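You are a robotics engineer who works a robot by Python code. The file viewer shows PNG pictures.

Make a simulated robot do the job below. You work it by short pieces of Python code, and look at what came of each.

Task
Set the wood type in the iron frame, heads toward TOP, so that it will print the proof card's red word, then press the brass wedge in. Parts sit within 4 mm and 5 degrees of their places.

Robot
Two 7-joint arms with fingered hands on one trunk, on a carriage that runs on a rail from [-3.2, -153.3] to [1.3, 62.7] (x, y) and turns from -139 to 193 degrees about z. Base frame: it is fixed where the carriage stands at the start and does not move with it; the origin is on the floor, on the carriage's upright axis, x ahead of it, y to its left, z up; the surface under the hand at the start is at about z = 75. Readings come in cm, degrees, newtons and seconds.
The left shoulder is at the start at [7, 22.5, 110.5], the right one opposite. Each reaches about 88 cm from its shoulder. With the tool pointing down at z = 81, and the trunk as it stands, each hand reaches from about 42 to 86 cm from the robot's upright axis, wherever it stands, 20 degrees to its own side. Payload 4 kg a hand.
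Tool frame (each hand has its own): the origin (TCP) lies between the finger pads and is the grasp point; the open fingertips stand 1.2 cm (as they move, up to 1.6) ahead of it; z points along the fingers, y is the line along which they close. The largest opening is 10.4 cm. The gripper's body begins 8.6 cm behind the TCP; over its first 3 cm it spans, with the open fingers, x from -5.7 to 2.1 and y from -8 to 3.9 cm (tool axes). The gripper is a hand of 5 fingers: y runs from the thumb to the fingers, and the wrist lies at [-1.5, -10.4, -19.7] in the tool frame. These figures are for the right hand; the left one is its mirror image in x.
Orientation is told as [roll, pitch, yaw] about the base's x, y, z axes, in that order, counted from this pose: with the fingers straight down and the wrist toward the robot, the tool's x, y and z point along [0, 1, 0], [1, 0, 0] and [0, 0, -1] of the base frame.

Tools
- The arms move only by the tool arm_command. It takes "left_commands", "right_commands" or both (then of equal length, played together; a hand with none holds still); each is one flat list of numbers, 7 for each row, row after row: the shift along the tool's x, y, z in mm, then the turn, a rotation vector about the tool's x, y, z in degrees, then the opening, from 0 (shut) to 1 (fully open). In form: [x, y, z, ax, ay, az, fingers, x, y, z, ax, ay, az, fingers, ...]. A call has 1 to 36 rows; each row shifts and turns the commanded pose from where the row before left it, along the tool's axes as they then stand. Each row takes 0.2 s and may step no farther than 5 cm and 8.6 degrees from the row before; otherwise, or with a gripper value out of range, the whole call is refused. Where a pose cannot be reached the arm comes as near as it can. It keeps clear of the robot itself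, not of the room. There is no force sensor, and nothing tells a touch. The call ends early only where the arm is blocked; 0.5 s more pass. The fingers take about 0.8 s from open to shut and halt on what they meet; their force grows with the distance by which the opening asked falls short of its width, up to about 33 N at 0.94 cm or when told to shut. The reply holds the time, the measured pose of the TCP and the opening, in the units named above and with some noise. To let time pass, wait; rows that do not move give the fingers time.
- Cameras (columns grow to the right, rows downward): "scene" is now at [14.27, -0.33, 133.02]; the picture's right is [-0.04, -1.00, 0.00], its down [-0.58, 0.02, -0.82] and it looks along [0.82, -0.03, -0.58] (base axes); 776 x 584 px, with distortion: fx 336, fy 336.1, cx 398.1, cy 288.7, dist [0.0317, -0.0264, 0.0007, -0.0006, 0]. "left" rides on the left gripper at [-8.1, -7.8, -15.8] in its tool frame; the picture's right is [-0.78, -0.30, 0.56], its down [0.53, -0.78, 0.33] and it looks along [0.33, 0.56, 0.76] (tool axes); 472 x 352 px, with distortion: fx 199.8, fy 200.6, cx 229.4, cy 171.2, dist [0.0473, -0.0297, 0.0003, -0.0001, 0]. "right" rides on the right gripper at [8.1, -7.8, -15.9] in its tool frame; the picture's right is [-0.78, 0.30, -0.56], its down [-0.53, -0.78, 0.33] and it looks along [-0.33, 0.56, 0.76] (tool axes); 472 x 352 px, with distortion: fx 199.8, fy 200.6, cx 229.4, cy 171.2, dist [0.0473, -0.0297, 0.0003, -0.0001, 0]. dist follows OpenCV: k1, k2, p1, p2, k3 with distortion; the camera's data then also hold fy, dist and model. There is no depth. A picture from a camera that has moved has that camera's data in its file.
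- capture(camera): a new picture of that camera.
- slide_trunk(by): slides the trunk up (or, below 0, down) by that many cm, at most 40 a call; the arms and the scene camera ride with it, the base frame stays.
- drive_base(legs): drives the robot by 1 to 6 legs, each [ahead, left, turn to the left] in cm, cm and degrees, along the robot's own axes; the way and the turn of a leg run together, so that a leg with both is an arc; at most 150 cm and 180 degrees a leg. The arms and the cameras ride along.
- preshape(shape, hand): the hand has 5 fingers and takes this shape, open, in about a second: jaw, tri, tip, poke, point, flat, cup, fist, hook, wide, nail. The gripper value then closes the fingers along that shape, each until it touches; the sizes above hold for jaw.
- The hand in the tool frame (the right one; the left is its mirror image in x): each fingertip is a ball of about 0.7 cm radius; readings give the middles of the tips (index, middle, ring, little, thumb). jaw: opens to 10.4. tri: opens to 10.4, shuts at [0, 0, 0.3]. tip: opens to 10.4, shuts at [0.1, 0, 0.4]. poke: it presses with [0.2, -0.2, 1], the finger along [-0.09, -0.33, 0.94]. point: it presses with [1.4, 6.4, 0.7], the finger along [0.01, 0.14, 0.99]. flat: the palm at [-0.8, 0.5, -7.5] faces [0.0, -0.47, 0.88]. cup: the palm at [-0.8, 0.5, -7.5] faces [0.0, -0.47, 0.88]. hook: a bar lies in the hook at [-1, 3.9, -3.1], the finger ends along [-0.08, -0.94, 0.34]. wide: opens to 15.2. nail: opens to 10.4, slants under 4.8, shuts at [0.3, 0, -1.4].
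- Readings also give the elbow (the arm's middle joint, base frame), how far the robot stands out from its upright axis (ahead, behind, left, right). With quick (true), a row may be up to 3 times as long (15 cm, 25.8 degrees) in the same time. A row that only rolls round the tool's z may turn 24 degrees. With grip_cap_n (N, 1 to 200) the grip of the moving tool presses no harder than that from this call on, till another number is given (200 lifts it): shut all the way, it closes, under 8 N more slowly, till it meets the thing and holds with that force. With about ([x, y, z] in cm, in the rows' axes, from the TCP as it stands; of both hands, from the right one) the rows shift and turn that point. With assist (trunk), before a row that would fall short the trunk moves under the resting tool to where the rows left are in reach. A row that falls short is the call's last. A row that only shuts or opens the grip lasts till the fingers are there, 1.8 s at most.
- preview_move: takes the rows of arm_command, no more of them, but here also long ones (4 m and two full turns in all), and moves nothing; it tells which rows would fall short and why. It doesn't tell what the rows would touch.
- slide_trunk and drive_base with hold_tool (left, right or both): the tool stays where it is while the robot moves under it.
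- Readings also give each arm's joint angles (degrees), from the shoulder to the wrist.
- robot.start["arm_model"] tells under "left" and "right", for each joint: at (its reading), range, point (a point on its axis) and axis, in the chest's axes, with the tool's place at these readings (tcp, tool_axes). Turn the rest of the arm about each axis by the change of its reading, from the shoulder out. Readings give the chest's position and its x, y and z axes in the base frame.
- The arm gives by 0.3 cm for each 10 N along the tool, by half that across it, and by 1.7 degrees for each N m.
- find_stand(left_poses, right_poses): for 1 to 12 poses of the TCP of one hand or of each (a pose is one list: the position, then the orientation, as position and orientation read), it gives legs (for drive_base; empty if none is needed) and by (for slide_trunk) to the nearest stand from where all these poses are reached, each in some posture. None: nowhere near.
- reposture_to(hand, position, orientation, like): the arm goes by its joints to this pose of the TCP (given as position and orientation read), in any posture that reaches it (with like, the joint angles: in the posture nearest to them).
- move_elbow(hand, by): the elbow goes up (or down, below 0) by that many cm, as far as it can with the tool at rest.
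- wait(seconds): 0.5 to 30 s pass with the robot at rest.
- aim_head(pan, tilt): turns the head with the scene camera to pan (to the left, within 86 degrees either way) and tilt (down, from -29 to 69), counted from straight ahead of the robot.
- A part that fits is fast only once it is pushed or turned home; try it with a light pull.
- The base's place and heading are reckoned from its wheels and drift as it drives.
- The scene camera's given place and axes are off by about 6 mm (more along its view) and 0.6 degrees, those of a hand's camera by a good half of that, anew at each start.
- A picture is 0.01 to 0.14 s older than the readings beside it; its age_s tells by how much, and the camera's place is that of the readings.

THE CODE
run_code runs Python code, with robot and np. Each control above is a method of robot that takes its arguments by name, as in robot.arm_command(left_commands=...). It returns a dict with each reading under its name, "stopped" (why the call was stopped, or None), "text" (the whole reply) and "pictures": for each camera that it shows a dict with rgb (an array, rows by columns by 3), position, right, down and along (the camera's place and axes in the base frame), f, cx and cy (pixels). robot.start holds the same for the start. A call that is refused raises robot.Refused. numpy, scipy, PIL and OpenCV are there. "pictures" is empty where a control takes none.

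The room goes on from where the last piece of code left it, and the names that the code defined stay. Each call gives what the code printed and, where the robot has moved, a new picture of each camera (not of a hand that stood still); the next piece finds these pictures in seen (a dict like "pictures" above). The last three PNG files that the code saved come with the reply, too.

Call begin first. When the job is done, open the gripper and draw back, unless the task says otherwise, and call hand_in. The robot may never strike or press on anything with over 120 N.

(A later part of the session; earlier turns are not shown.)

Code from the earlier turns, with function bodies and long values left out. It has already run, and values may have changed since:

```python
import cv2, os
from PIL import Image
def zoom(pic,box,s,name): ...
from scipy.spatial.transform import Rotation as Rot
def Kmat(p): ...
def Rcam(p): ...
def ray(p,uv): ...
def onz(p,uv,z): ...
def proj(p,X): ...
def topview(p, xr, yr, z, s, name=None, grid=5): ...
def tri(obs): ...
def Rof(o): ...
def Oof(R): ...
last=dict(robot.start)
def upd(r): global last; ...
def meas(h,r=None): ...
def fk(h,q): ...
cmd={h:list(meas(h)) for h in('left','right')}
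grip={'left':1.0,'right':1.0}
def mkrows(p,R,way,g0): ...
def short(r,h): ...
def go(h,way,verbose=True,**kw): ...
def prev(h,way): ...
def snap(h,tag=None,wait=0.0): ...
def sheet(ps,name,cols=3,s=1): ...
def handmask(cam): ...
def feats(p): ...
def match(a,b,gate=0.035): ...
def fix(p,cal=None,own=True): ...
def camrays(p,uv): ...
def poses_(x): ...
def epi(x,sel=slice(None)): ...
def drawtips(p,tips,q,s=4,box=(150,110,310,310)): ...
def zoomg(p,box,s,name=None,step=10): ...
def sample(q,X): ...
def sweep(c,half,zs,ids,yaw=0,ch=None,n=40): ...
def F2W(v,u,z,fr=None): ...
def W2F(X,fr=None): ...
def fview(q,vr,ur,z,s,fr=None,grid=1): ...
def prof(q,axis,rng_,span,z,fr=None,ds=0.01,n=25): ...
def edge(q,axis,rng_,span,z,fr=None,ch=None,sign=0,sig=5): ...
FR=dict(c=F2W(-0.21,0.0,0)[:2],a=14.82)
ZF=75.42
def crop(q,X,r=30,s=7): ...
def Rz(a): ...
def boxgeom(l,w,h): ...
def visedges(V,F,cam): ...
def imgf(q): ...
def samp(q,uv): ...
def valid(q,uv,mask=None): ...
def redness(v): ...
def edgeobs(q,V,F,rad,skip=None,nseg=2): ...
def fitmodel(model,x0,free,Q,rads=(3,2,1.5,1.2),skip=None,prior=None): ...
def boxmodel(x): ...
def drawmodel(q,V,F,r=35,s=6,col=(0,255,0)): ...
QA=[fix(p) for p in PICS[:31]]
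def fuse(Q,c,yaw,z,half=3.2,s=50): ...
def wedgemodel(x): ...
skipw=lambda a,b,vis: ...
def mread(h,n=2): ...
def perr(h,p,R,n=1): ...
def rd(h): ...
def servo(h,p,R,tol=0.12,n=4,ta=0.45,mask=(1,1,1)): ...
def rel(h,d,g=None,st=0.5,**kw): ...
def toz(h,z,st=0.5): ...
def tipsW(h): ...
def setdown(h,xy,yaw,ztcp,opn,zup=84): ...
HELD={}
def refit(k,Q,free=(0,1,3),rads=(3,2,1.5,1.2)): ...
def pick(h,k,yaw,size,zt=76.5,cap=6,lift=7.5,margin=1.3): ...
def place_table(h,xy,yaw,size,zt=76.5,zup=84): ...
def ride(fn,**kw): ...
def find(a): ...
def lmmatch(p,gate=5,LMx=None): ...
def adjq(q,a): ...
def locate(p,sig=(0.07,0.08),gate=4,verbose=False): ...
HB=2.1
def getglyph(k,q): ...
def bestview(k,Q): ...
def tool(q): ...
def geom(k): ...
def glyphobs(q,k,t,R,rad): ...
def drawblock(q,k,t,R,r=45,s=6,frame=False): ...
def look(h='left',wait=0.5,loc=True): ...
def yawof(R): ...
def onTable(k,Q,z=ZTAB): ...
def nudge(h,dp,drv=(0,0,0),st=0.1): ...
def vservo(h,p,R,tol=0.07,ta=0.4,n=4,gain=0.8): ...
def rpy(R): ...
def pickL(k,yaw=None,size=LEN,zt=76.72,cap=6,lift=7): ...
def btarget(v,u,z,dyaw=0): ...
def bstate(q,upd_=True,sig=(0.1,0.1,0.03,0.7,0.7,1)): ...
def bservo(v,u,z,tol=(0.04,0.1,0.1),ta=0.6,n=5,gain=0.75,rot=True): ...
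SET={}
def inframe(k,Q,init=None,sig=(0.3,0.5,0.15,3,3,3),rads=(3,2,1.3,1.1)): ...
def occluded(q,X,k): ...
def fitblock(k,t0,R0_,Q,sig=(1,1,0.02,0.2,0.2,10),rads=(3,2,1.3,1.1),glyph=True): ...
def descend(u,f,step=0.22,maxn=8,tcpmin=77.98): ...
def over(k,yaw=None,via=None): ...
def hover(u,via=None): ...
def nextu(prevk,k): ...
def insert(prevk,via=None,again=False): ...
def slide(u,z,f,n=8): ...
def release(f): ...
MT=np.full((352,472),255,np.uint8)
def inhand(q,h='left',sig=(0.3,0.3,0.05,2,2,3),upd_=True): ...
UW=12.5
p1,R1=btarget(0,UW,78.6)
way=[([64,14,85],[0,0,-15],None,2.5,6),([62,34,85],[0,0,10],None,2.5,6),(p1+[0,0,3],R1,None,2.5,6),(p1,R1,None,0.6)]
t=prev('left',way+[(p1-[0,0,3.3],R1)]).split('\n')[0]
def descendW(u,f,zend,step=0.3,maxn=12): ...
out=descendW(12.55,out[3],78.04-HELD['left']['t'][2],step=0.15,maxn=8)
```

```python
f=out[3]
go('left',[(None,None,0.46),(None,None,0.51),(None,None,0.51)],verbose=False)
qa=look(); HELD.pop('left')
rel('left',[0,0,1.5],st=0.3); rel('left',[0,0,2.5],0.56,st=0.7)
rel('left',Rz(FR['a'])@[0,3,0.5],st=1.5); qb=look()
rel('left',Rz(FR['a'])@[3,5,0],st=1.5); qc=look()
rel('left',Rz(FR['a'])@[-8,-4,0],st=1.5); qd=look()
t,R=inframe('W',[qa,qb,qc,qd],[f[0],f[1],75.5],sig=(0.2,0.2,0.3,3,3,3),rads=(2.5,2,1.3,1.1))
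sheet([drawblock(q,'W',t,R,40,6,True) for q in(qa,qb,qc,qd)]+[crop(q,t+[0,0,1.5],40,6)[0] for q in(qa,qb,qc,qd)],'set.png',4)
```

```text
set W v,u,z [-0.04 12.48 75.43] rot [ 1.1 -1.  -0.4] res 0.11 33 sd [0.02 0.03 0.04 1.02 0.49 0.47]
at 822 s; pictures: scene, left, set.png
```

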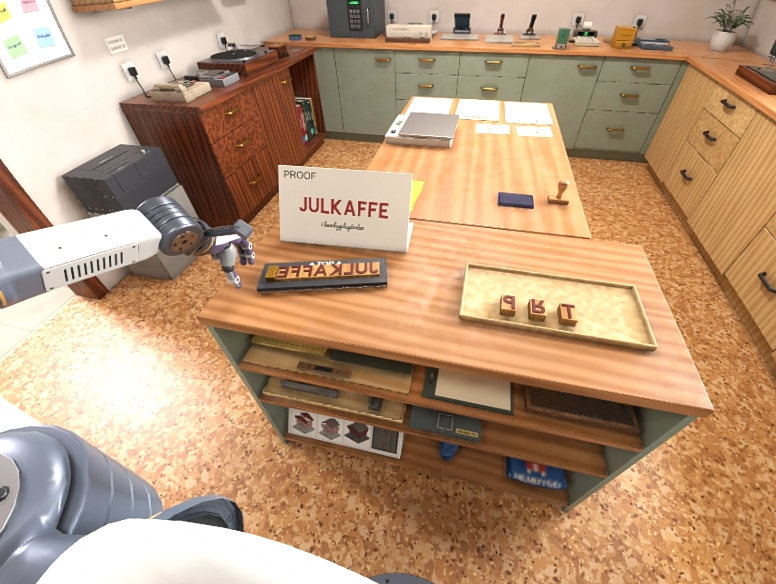

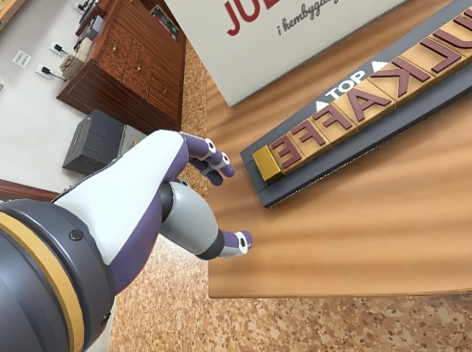

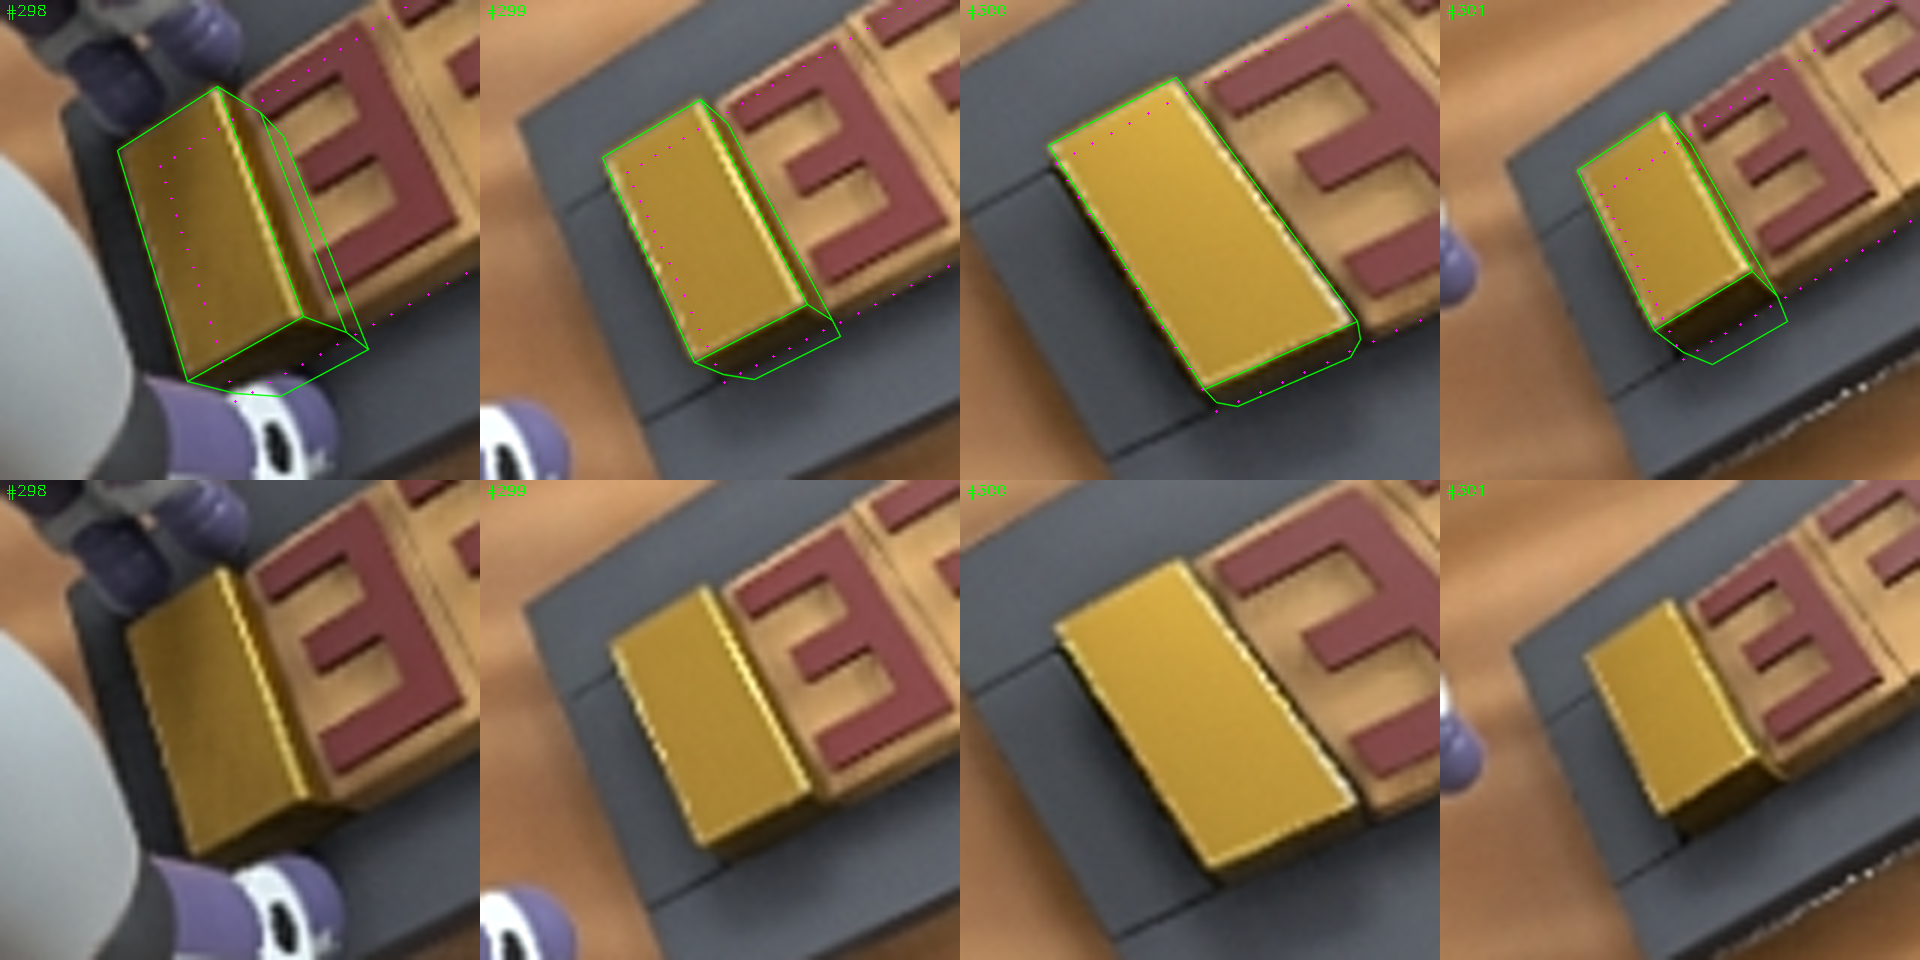

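```python
rel('left',[0,0,2],st=1)
r=upd(robot.preshape(shape='poke',hand='left')); print(r['left_fingertips'],r['left_opening'],r['left_shape'])
print(r['text'])
```

```text
[[-0.1, 0.59, 0.5], [0.91, -0.45, -4.2], [2.51, -0.68, -4.92], [3.82, -0.81, -5.6], [-1.2, 0.11, -3.81]] 0.0 poke
clock: 824.7
left_position: [60.93, 45.98, 84.73]
left_orientation: [-0.7, -1.1, 14.3]
left_opening: 0.0
left_shape: poke
left_fingertips: [[-0.1, 0.59, 0.5], [0.91, -0.45, -4.2], [2.51, -0.68, -4.92], [3.82, -0.81, -5.6], [-1.2, 0.11, -3.81]]
left_joint angles: [89.8, 93.5, -101.5, 98.8, 62.0, -47.9, 45.5]
left_elbow: [19.59, 53.18, 110.82]
right_position: [39.24, -44.43, 99.77]
right_orientation: [-0.2, 0.0, -33.4]
right_opening: 3.64
right_shape: tri
right_fingertips: [[0.74, 2.49, 0.34], [-0.86, 2.63, 0.39], [-2.52, -0.66, -5.54], [-3.66, -0.82, -6.23], [-0.03, -2.66, 0.24]]
right_joint angles: [101.1, 75.9, -85.3, 126.5, -113.5, 88.3, -110.9]
right_elbow: [4.16, -57.86, 113.33]
trunk travel left (down, up): [-60.6, 33.4]
robot x, y, heading: [-0.05, -0.46, -13.2]
stands out: [54.0, 30.0, 85.9, 173.7]
chest position: [-0.0, -0.36, 111.06]
chest axes: [[0.9737, -0.2277, 0.0001], [0.2277, 0.9737, 0.0], [-0.0001, 0.0, 1.0]]
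head pan, tilt: [25.0, 44.9]
at 825 s; pictures: scene, left
```

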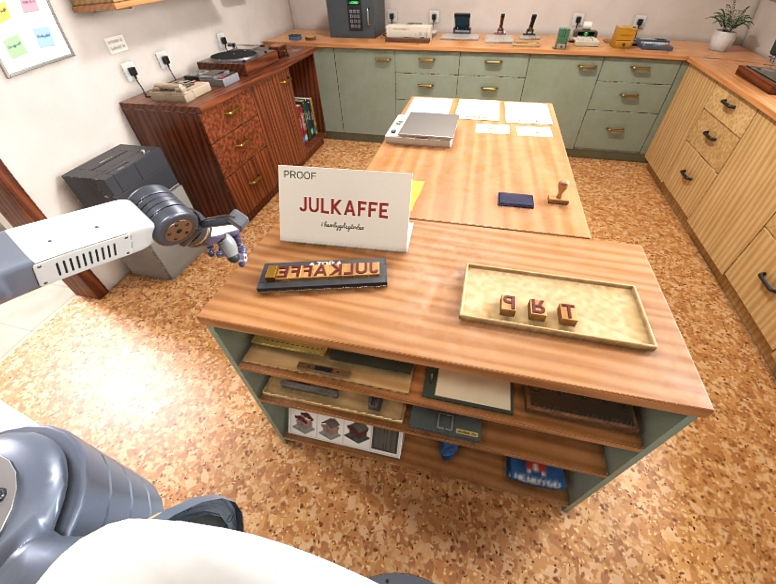

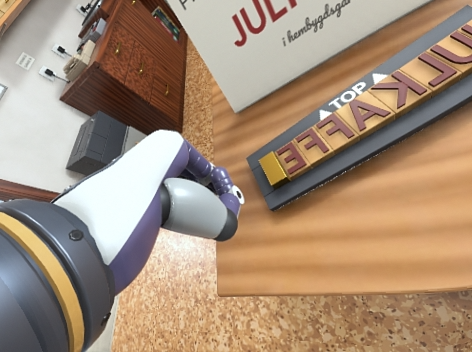

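```python
grip['left']=1.0
Rp=Rof([0,0,FR['a']]); tipT=np.array([-0.1,0.45,0])
wc=F2W(SET['W'][0],SET['W'][1],0.0); pp=wc-Rp@tipT
go('left',[([pp[0],pp[1],84],Rp,1.0,2),([pp[0],pp[1],80.8],Rp,1.0,0.6)]); print(last['left_fingertips'][0])
q=vservo('left',np.array([pp[0],pp[1],80.0]),Rp,tol=0.08,gain=0.7)
lag0=(cmd['left'][0]-tool(q)[0])[2]; ims=[crop(q,wc+[0,0,78],40,5)[0]]
for i in range(12):
    nudge('left',[0,0,-0.2],st=0.07)
    q=look(); pt,Rt=tool(q); lag=(cmd['left'][0]-pt)[2]; tip=W2F(pt+Rt@np.array(last['left_fingertips'][0]))
    Fz=(lag0-lag)*33
    print(i,'tcp z',pt[2].round(2),'force~',round(Fz),'tip',tip.round(2),last['left_fingertips'][0])
    ims.append(crop(q,wc+[0,0,78],40,5)[0])
    if Fz>33 or abs(tip[1]-SET['W'][1])>0.6 or abs(tip[0])>1.3: break
sheet(ims[-8:],'a.png',4)
```

```text
left pos [66.04, 42.82, 80.73] ori [-0.3, 0.5, 14.7] open 0.0 q [84.3, 80.8, -102.3, 88.0, 60.7, -44.6, 51.2] stopped=None err [-0.03 -0.33 -0.07] [-0.4  0.4 -0.1]
[-0.11, 0.11, 0.29]
vservo 2 [ 0.03 -0.01  0.06] [-0.2 -0.1 -0.1]
0 tcp z 79.96 force~ 3 tip [-0.36 12.44 79.67] [-0.11, 0.11, 0.29]
1 tcp z 79.76 force~ 3 tip [-0.25 12.42 79.47] [-0.11, 0.11, 0.29]
2 tcp z 79.43 force~ -1 tip [-0.36 12.41 79.14] [-0.11, 0.11, 0.29]
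3 tcp z 79.4 force~ 5 tip [-0.33 12.38 79.11] [-0.11, 0.11, 0.29]
4 tcp z 79.42 force~ 12 tip [-0.37 12.48 79.13] [-0.11, 0.11, 0.29]
5 tcp z 79.35 force~ 16 tip [-0.45 12.5  79.03] [-0.1, -0.08, 0.32]
6 tcp z 79.41 force~ 25 tip [-0.26 12.41 79.16] [-0.18, 0.11, 0.25]
7 tcp z 79.32 force~ 28 tip [-0.5  12.36 79.1 ] [-0.27, -0.38, 0.22]
8 tcp z 79.23 force~ 32 tip [-0.67 12.2  79.1 ] [-0.33, -0.52, 0.13]
LARGE ERR clock: 845.0
left_position: [66.48, 43.25, 79.13]
left_orientation: [-0.6, -0.6, 15.0]
left_opening: 0.0
left_shape: poke
left_fingertips: [[-0.4, -0.46, -0.02], [0.87, -0.4, -4.75], [2.54, -0.77, -5.5], [3.77, -0.84, -6.22], [-0.63, -0.38, -4.04]]
left_joint angles: [81.6, 79.9, -102.4, 86.2, 58.9, -41.2, 53.3]
left_elbow: [26.9, 50.6, 110.04]
right_position: [39.26, -44.45, 99.9]
right_orientation: [-0.2, 0.0, -33.4]
right_opening: 3.64
right_shape: tri
right_fingertips: [[0.74, 2.49, 0.34], [-0.86, 2.63, 0.39], [-2.52, -0.66, -5.54], [-3.66, -0.82, -6.23], [-0.03, -2.66, 0.24]]
right_joint angles: [100.6, 76.0, -85.6, 126.7, -114.1, 87.8, -110.6]
right_elbow: [3.97, -57.8, 113.63]
left joints allow a turn about the tool's z of: [20.0, -130.0]
trunk travel left (down, up): [-61.0, 33.0]
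robot x, y, heading: [-0.05, -0.45, -13.2]
stands out: [59.1, 30.0, 85.9, 173.7]
chest position: [-0.18, -0.48, 111.46]
chest axes: [[0.9737, -0.2276, 0.0012], [0.2276, 0.9737, 0.001], [-0.0014, -0.0007, 1.0]]
head pan, tilt: [25.0, 44.9]
Traceback (most recent call last):
  File "code80", line 9, in <module>
    nudge('left',[0,0,-0.2],st=0.07)
    ~~~~~^^^^^^^^^^^^^^^^^^^^^^^^^^^
  File "code51", line 3, in nudge
    return go(h,[(cmd[h][0]+np.array(dp),Rot.from_rotvec(np.radians(drv)).as_matrix()@cmd[h][1],None,st,0.4)],verbose=False)
  File "code4", line 38, in go
    print('LARGE ERR',r['text']); raise RuntimeError('short')
                                  ^^^^^^^^^^^^^^^^^^^^^^^^^^^
RuntimeError: short
at 845 s; pictures: scene, left
```

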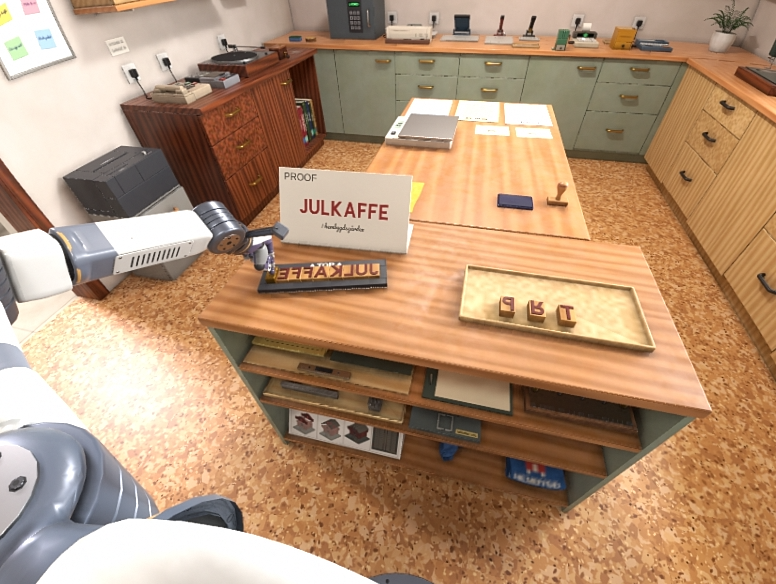

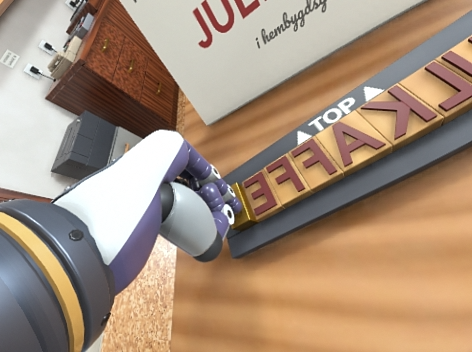

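```python
rel('left',[0,0,2.5],st=0.25); rel('left',[0,0,3],st=0.8)
r=upd(robot.preshape(shape='tri',hand='left')); grip['left']=1.0
rel('left',Rz(FR['a'])@[0,3,-1],0.56,st=1.5); qb=look()
rel('left',Rz(FR['a'])@[3,5,0],st=1.5); qc=look()
rel('left',Rz(FR['a'])@[-8,-4,0],st=1.5); qd=look()
print(SET['W'])
t,R=inframe('W',[qb,qc,qd],sig=(0.2,0.2,0.3,3,3,3),rads=(2.5,2,1.3,1.1))
for j in('E','F1','F2'): inframe(j,[qb,qc,qd],sig=(0.2,0.2,0.1,2,2,2),rads=(2,1.3,1.1))
sheet([drawblock(q,'W',t,R,40,6,True) for q in(qb,qc,qd)]+[crop(q,t+[0,0,1.5],40,6)[0] for q in(qb,qc,qd)],'set.png',3)
```

```text
[-0.03827902 12.47750092 75.42638744]
set W v,u,z [ 0.   12.64 75.47] rot [ 1.1 -1.1 -0.2] res 0.09 27 sd [0.02 0.03 0.04 1.5  0.5  0.58]
set E v,u,z [-0.09  9.87 75.42] rot [ 1.   0.6 -0.3] res 0.06 300 sd [0.01 0.01 0.02 0.95 0.35 0.26]
set F1 v,u,z [-0.03  6.82 75.4 ] rot [-0.7  0.5  0.3] res 0.06 249 sd [0.01 0.01 0.02 0.98 0.41 0.25]
set F2 v,u,z [-0.04  3.89 75.43] rot [-1.4  0.5  0. ] res 0.06 256 sd [0.01 0.01 0.02 0.74 0.37 0.23]
at 855 s; pictures: scene, left, set.png
```

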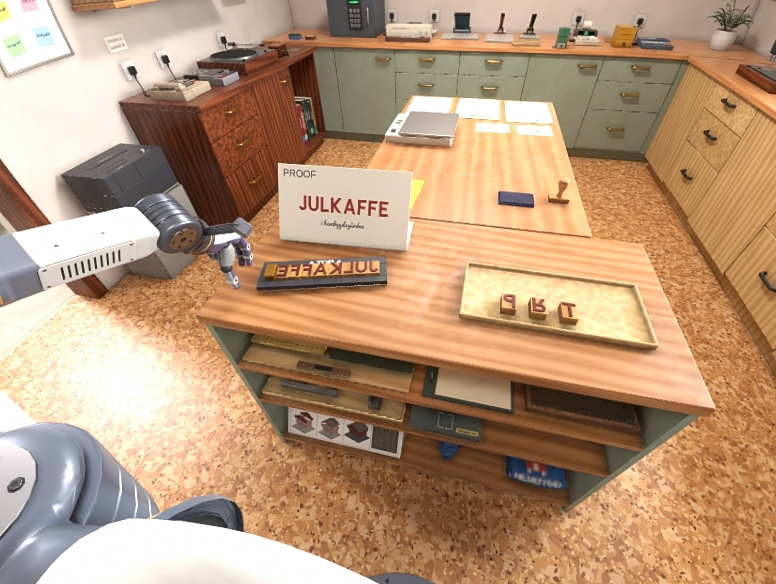

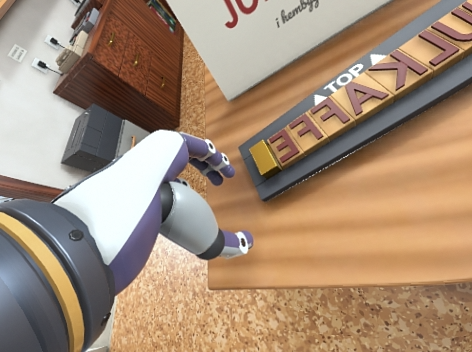

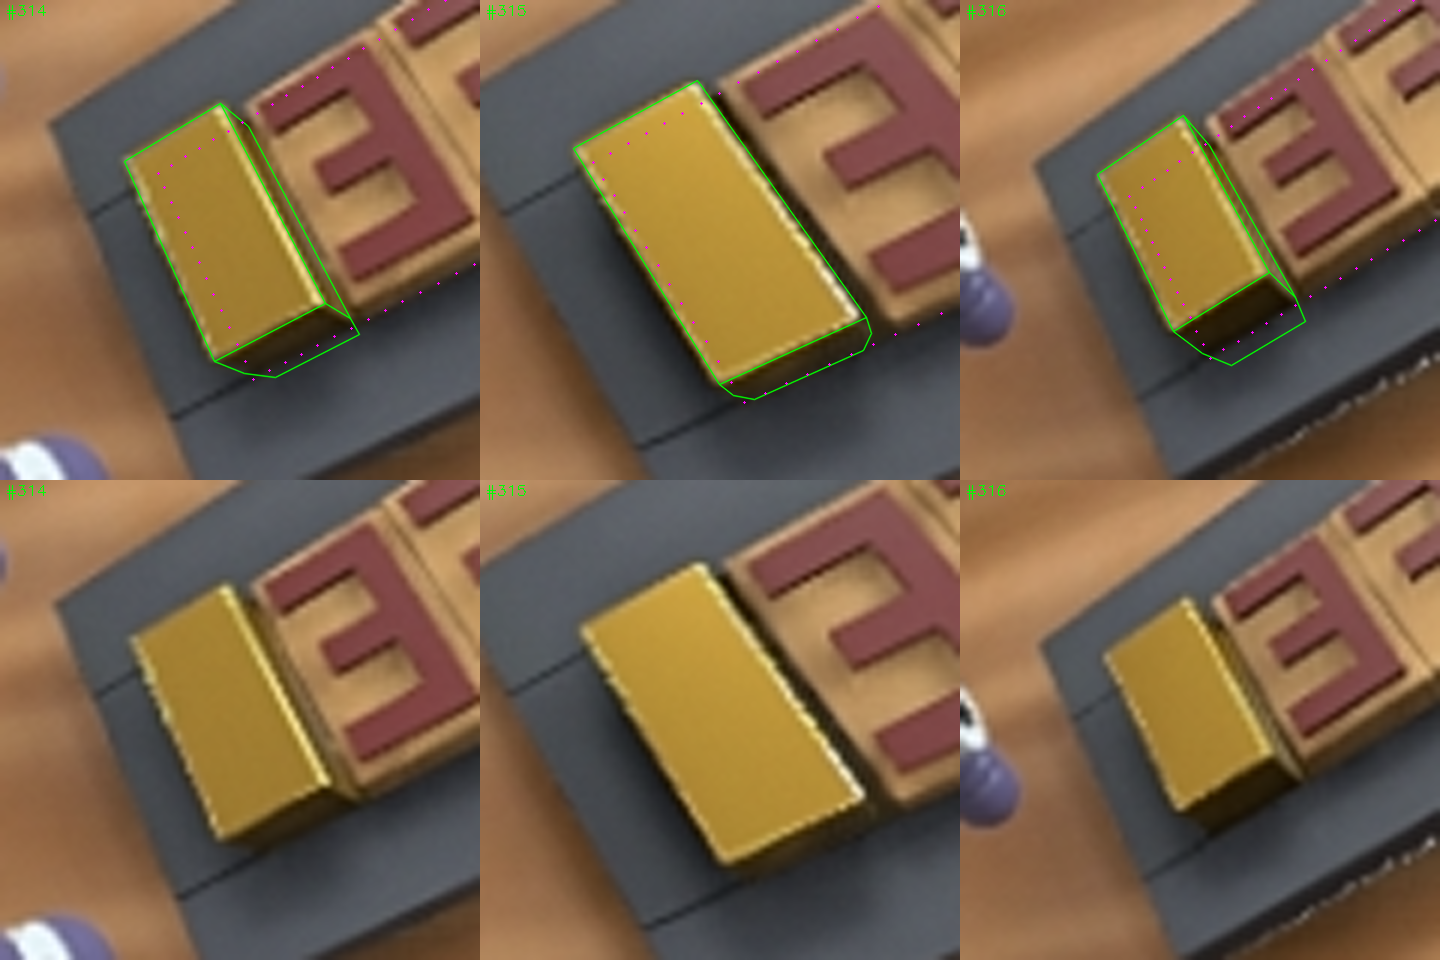

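```python
wc=F2W(SET['W'][0],SET['W'][1],78.15); pp=wc+Rp[:,1]*0.2
go('left',[([pp[0],pp[1],83],Rp,0.56,1.5),([pp[0],pp[1],80.3],Rp,0.56,0.6)],verbose=False)
q=vservo('left',pp+[0,0,1.6],Rp,tol=0.1,gain=0.7)
nudge('left',[0,0,-1.3],st=0.2)
q0=vservo('left',pp,Rp,tol=0.08,gain=0.6)
go('left',[(None,None,0.0)],verbose=False,grip_cap_n=4); mread('left',1)
q1=look(); print('closed',last['left_opening'],last['left_fingertips'])
Qp=[q0,q1]
for i in range(3):
    nudge('left',[0,0,0.14],st=0.05); Qp.append(look())
    print('tcp z',tool(Qp[-1])[0][2].round(2),'lag',(cmd['left'][0]-tool(Qp[-1])[0])[2].round(2),last['left_opening'])
for q in Qp:
    t,R,info=fitblock('W',F2W(*SET['W']),Rz(FR['a']),[dict(q,mask=MT)],sig=(0.02,0.02,0.5,0.3,0.3,0.3),rads=(3,2,1.3,1.1)); print(q['id'],'tool z',tool(q)[0][2].round(2),'wedge',W2F(t).round(2),info['n'])
sheet([drawblock(q,'W',F2W(*SET['W']),Rz(FR['a']),40,6,True) for q in(Qp[0],Qp[1],Qp[-1])],'a.png',3)
go('left',[(None,None,0.47),(None,None,0.53),(None,None,0.53)],verbose=False)
```

```text
vservo 2 [-0.07 -0.02  0.03] [ 0.2  0.3 -0. ]
vservo 2 [ 0.02 -0.   -0.03] [-0.2 -0.3 -0. ]
closed 4.01 [[-0.89, 2.46, 0.41], [0.9, 2.64, 0.35], [2.43, -0.57, -6.28], [3.78, -0.62, -6.79], [-0.01, -3.0, 0.28]]
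tcp z 78.16 lag 0.3 4.01
tcp z 78.3 lag 0.31 4.02
tcp z 78.41 lag 0.34 4.02
322 tool z 78.12 wedge [ 0.02 12.62 75.42] 8
323 tool z 78.1 wedge [ 0.01 12.63 75.41] 8
324 tool z 78.16 wedge [ 0.01 12.63 75.41] 8
325 tool z 78.3 wedge [ 0.01 12.63 75.41] 8
326 tool z 78.41 wedge [ 0.01 12.63 75.4 ] 8
at 873 s; pictures: scene, left, a.png
```

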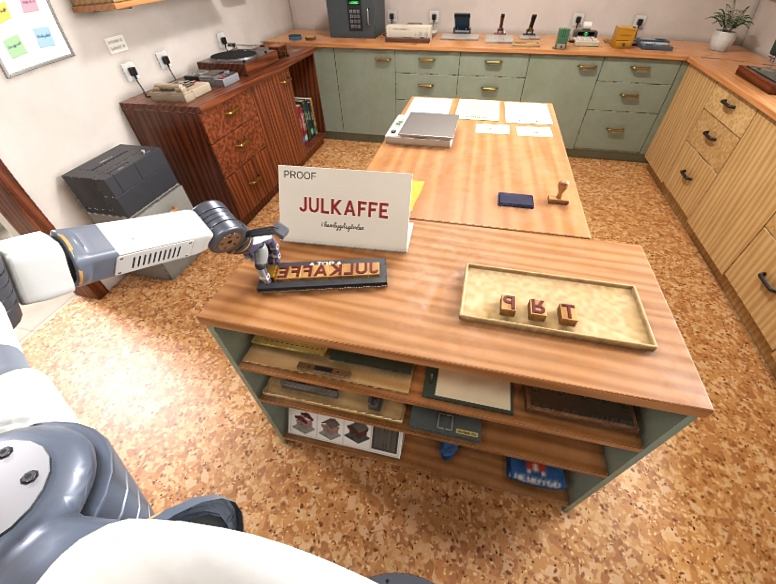

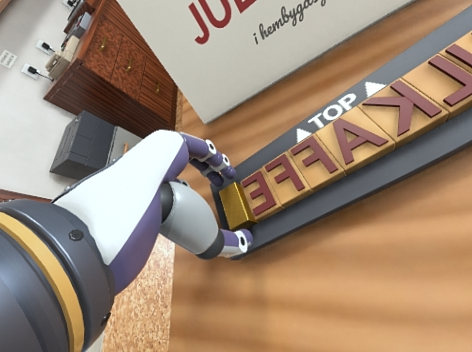

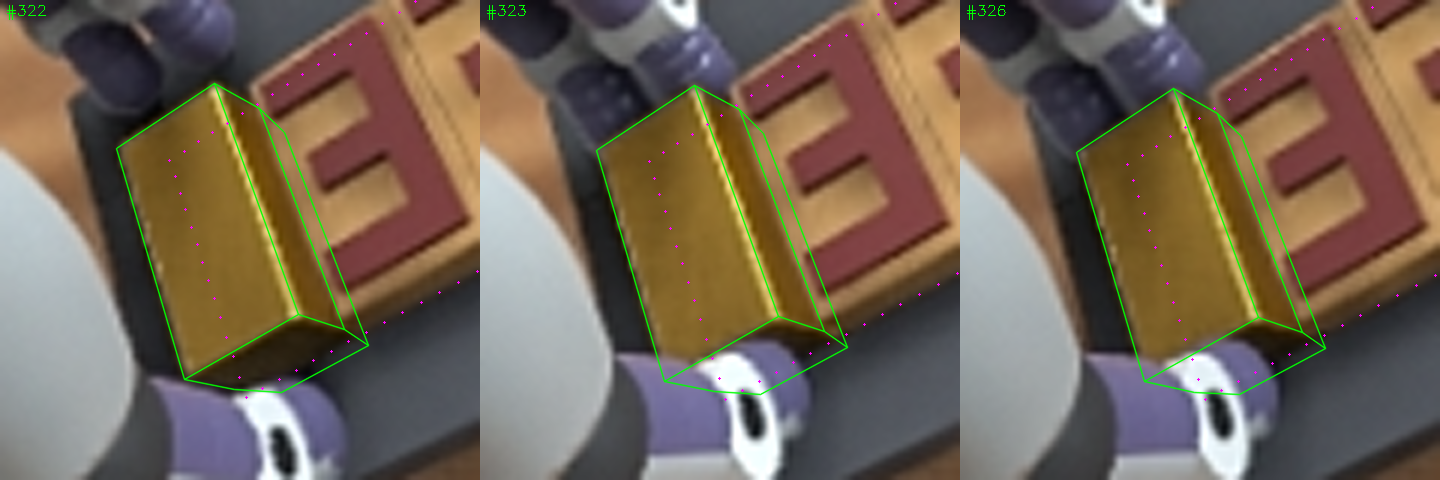

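```python
q0=vservo('left',pp,Rp,tol=0.08,gain=0.6)
go('left',[(None,None,0.0)],verbose=False,grip_cap_n=12); mread('left',1)
q1=look(); print('closed',last['left_opening'],last['left_fingertips'],'lag',(cmd['left'][0]-tool(q1)[0])[2].round(2))
Qp=[q0,q1]
for i in range(3):
    nudge('left',[0,0,0.12],st=0.05); Qp.append(look())
    print('tcp z',tool(Qp[-1])[0][2].round(2),'lag',(cmd['left'][0]-tool(Qp[-1])[0])[2].round(2),last['left_opening'],last['left_fingertips'][0],last['left_fingertips'][4])
for q in Qp:
    t,R,info=fitblock('W',F2W(*SET['W']),Rz(FR['a']),[dict(q,mask=MT)],sig=(0.02,0.02,0.5,0.3,0.3,0.3),rads=(3,2,1.3,1.1)); print(q['id'],'tool z',tool(q)[0][2].round(2),'wedge',W2F(t).round(2),info['n'])
sheet([drawblock(q,'W',F2W(*SET['W']),Rz(FR['a']),40,6,True) for q in(Qp[0],Qp[1],Qp[-1])],'a.png',3)
go('left',[(None,None,0.47),(None,None,0.53),(None,None,0.53)],verbose=False)
```

```text
vservo 3 [-0.03  0.07  0.04] [ 0.2  0.3 -0. ]
closed 3.89 [[-0.92, 2.49, 0.36], [0.79, 2.6, 0.46], [2.51, -0.49, -6.51], [3.69, -0.49, -6.96], [-0.05, -2.86, 0.34]] lag 0.1
tcp z 78.19 lag 0.22 3.83 [-0.87, 2.61, 0.46] [-0.05, -2.86, 0.34]
tcp z 78.22 lag 0.31 3.83 [-0.94, 2.49, 0.41] [-0.05, -2.86, 0.34]
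tcp z 78.27 lag 0.38 3.69 [-0.81, 2.54, 0.31] [0.03, -2.88, 0.28]
330 tool z 78.19 wedge [ 0.01 12.63 75.42] 8
331 tool z 78.19 wedge [ 0.01 12.63 75.43] 8
332 tool z 78.19 wedge [ 0.01 12.63 75.41] 8
333 tool z 78.22 wedge [ 0.01 12.63 75.41] 8
334 tool z 78.27 wedge [ 0.01 12.63 75.41] 8
at 885 s; pictures: scene, a.png
```

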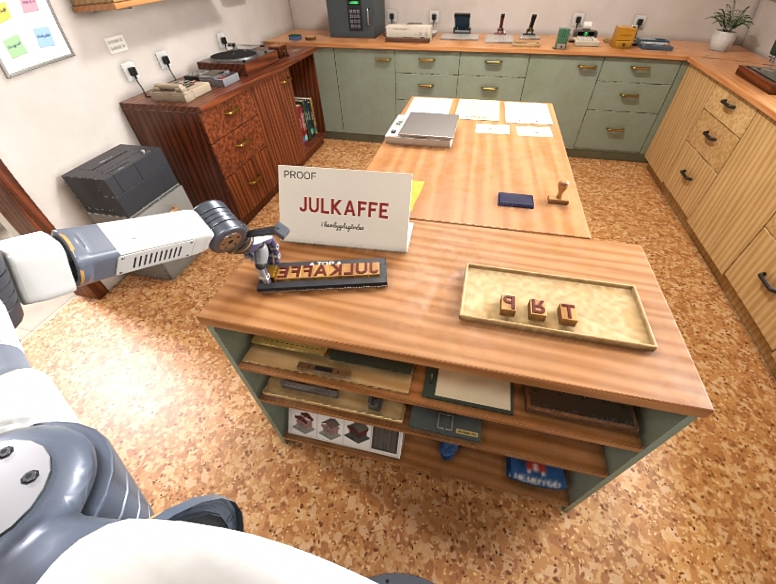

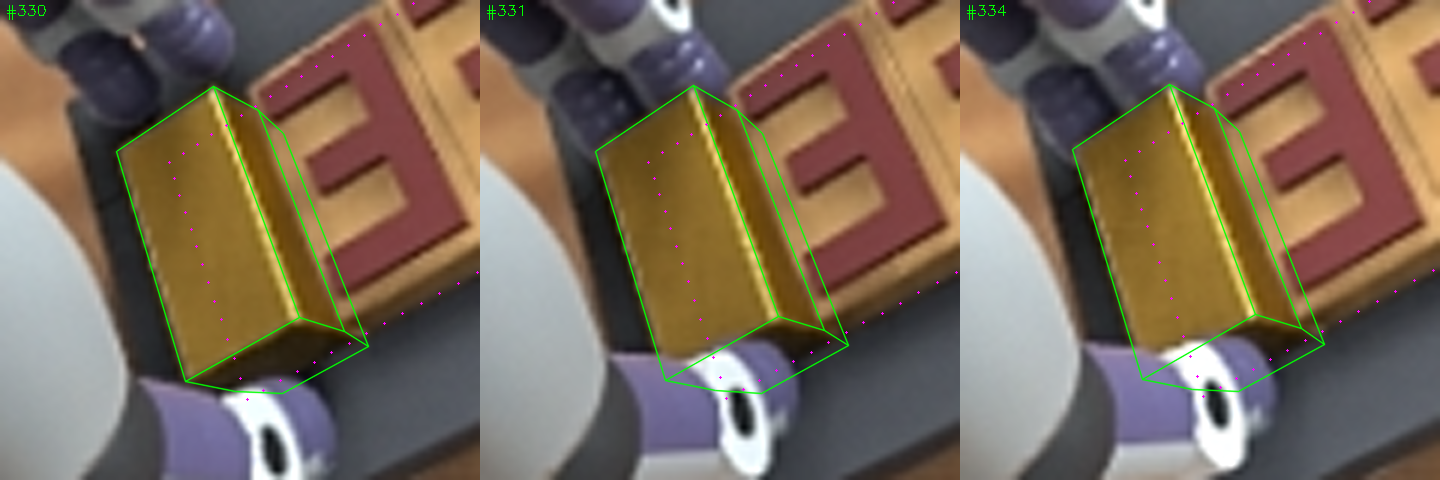

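```python
rel('left',[0,0,2],st=0.3); rel('left',[0,0,4],0.56,st=1.0)
QF=[]
for v,u,z in((0,17,84),(2,10,84),(2,3,84),(0,-3,84),(0,14,92)):
    go('left',[(F2W(v,u,z),Rp)],verbose=False); QF.append(look())
for k in('J','U','L','K','A','F2','F1','E','W'): inframe(k,QF,sig=(0.2,0.2,0.15,2,2,2),rads=(2,1.3,1.1))
im=fview(QF[-1],(-5.5,6),(-16.5,16.5),ZF+HB+0.1,45,grid=2)
Image.fromarray(np.vstack([im,fview(QF[-1],(-3,3),(-16.5,16.5),ZF+HB+0.1,45,grid=0)[:,::-1]])).save('a.png')
go('left',[([55,38,100],[0,0,5],1.0)])
go('right',[(None,None,1.0)],verbose=False)
upd(robot.aim_head(pan=11,tilt=35.2))
p=snap('scene',wait=0.5); q=fix(p)
Image.fromarray(np.vstack([topview(QA[0],(48,95),(-52,55),76.8,13),topview(q,(48,95),(-52,55),76.8,13)])).save('b.png')
```

```text
code50:20: RuntimeWarning: invalid value encountered in divide
  tt/=np.linalg.norm(tt,axis=1,keepdims=True); n=np.c_[-tt[:,1],tt[:,0]]; n*=np.sign((n*nn).sum(1))[:,None]
set J v,u,z [ -0.06 -12.34  75.44] rot [-0.5  0.9  0.3] res 0.06 163 sd [0.01 0.01 0.03 0.83 0.53 0.3 ]
set U v,u,z [-0.03 -9.3  75.42] rot [0.  0.1 0.1] res 0.06 398 sd [0.01 0.01 0.01 0.4  0.38 0.22]
set L v,u,z [-0.03 -6.19 75.42] rot [-0.   0.  -0.3] res 0.06 307 sd [0.01 0.01 0.02 0.99 0.36 0.22]
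set K v,u,z [-0.   -3.01 75.43] rot [ 0.3 -0.9  0.4] res 0.06 484 sd [0.01 0.01 0.01 0.5  0.34 0.14]
set A v,u,z [ 0.01  0.65 75.43] rot [0.1 0.  0.2] res 0.07 390 sd [0.01 0.01 0.01 0.65 0.37 0.17]
set F2 v,u,z [-0.07  3.94 75.45] rot [-0.3  0.5  0.3] res 0.07 321 sd [0.01 0.02 0.02 1.18 0.51 0.25]
set F1 v,u,z [-0.09  6.84 75.47] rot [-0.3  1.1  0.3] res 0.06 252 sd [0.02 0.02 0.04 1.26 0.58 0.28]
set E v,u,z [-0.05  9.8  75.38] rot [-0.9 -0.2 -0.4] res 0.06 371 sd [0.01 0.01 0.02 0.73 0.41 0.29]
set W v,u,z [ 0.06 12.69 75.38] rot [ 1.6 -1.7 -0.5] res 0.1 37 sd [0.02 0.02 0.03 0.89 0.65 0.58]
left pos [55.02, 38.0, 100.16] ori [-0.4, 0.3, 5.1] open 9.69 q [89.1, 97.0, -72.1, 115.2, 75.8, -75.6, 37.3] stopped=None err [ 0.02 -0.    0.16] [-0.4  0.3  0.1]
at 905 s; pictures: scene, right, left, a.png, b.png
```

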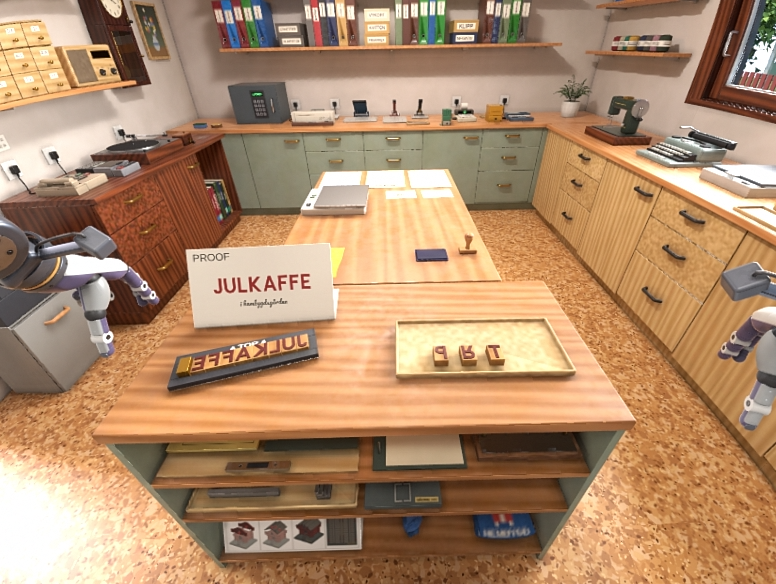

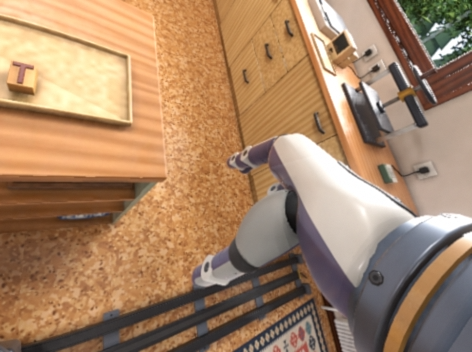

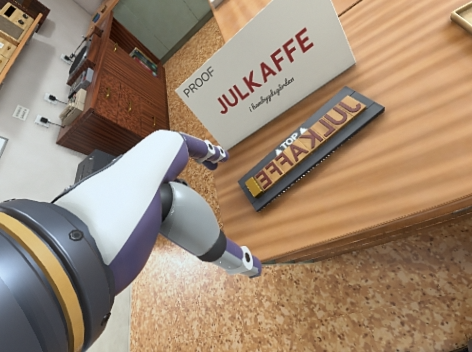

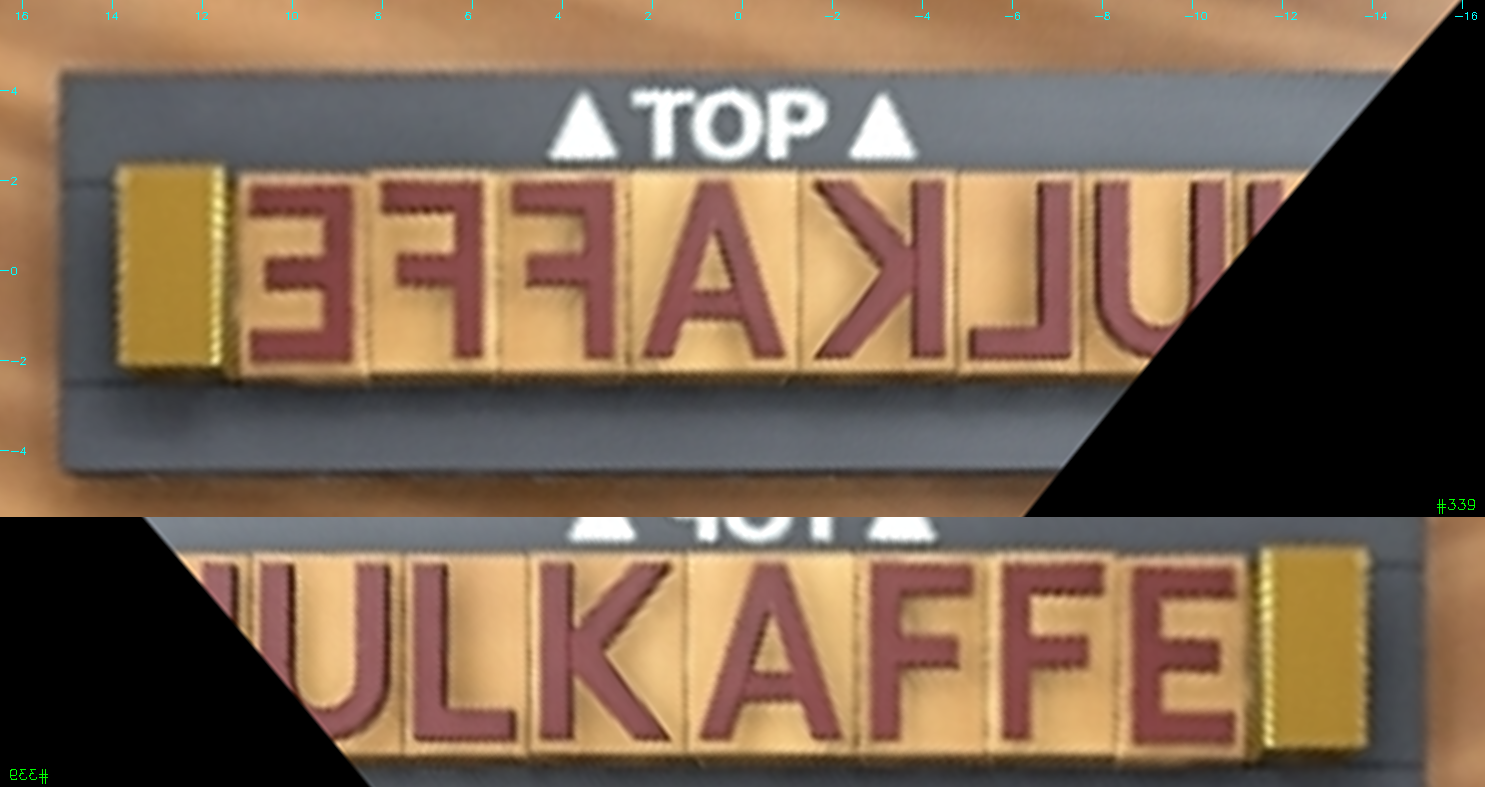

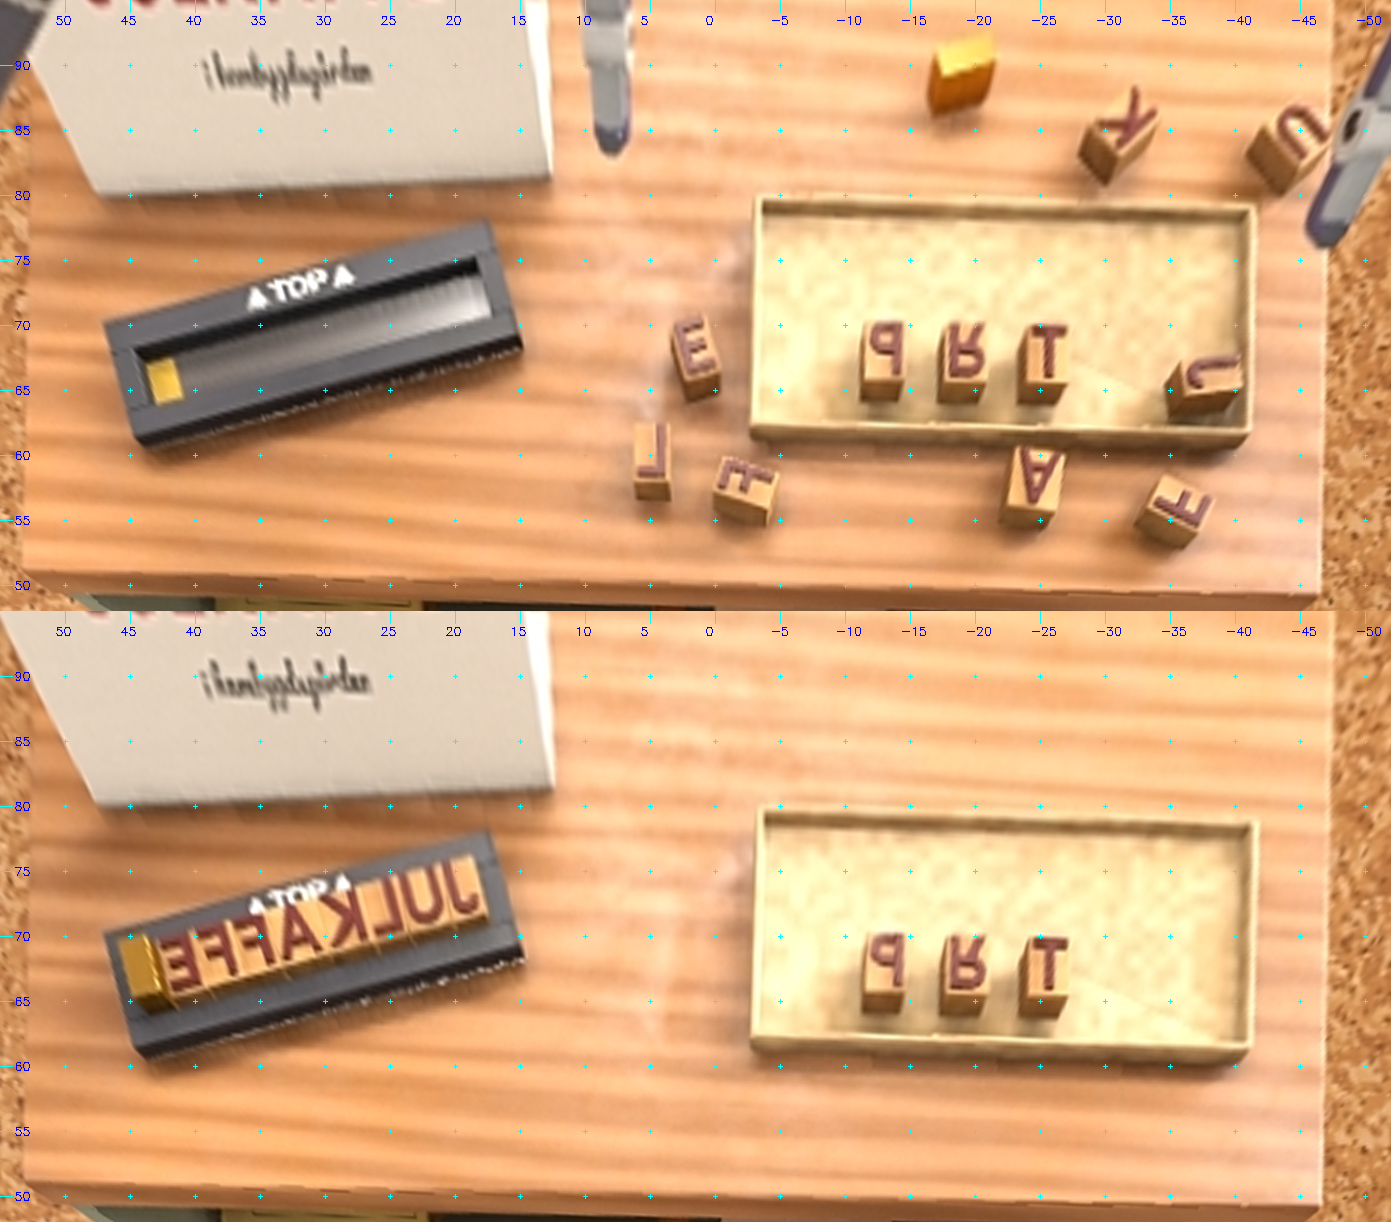

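Request:
hand_in()

```text
Handed in.
```

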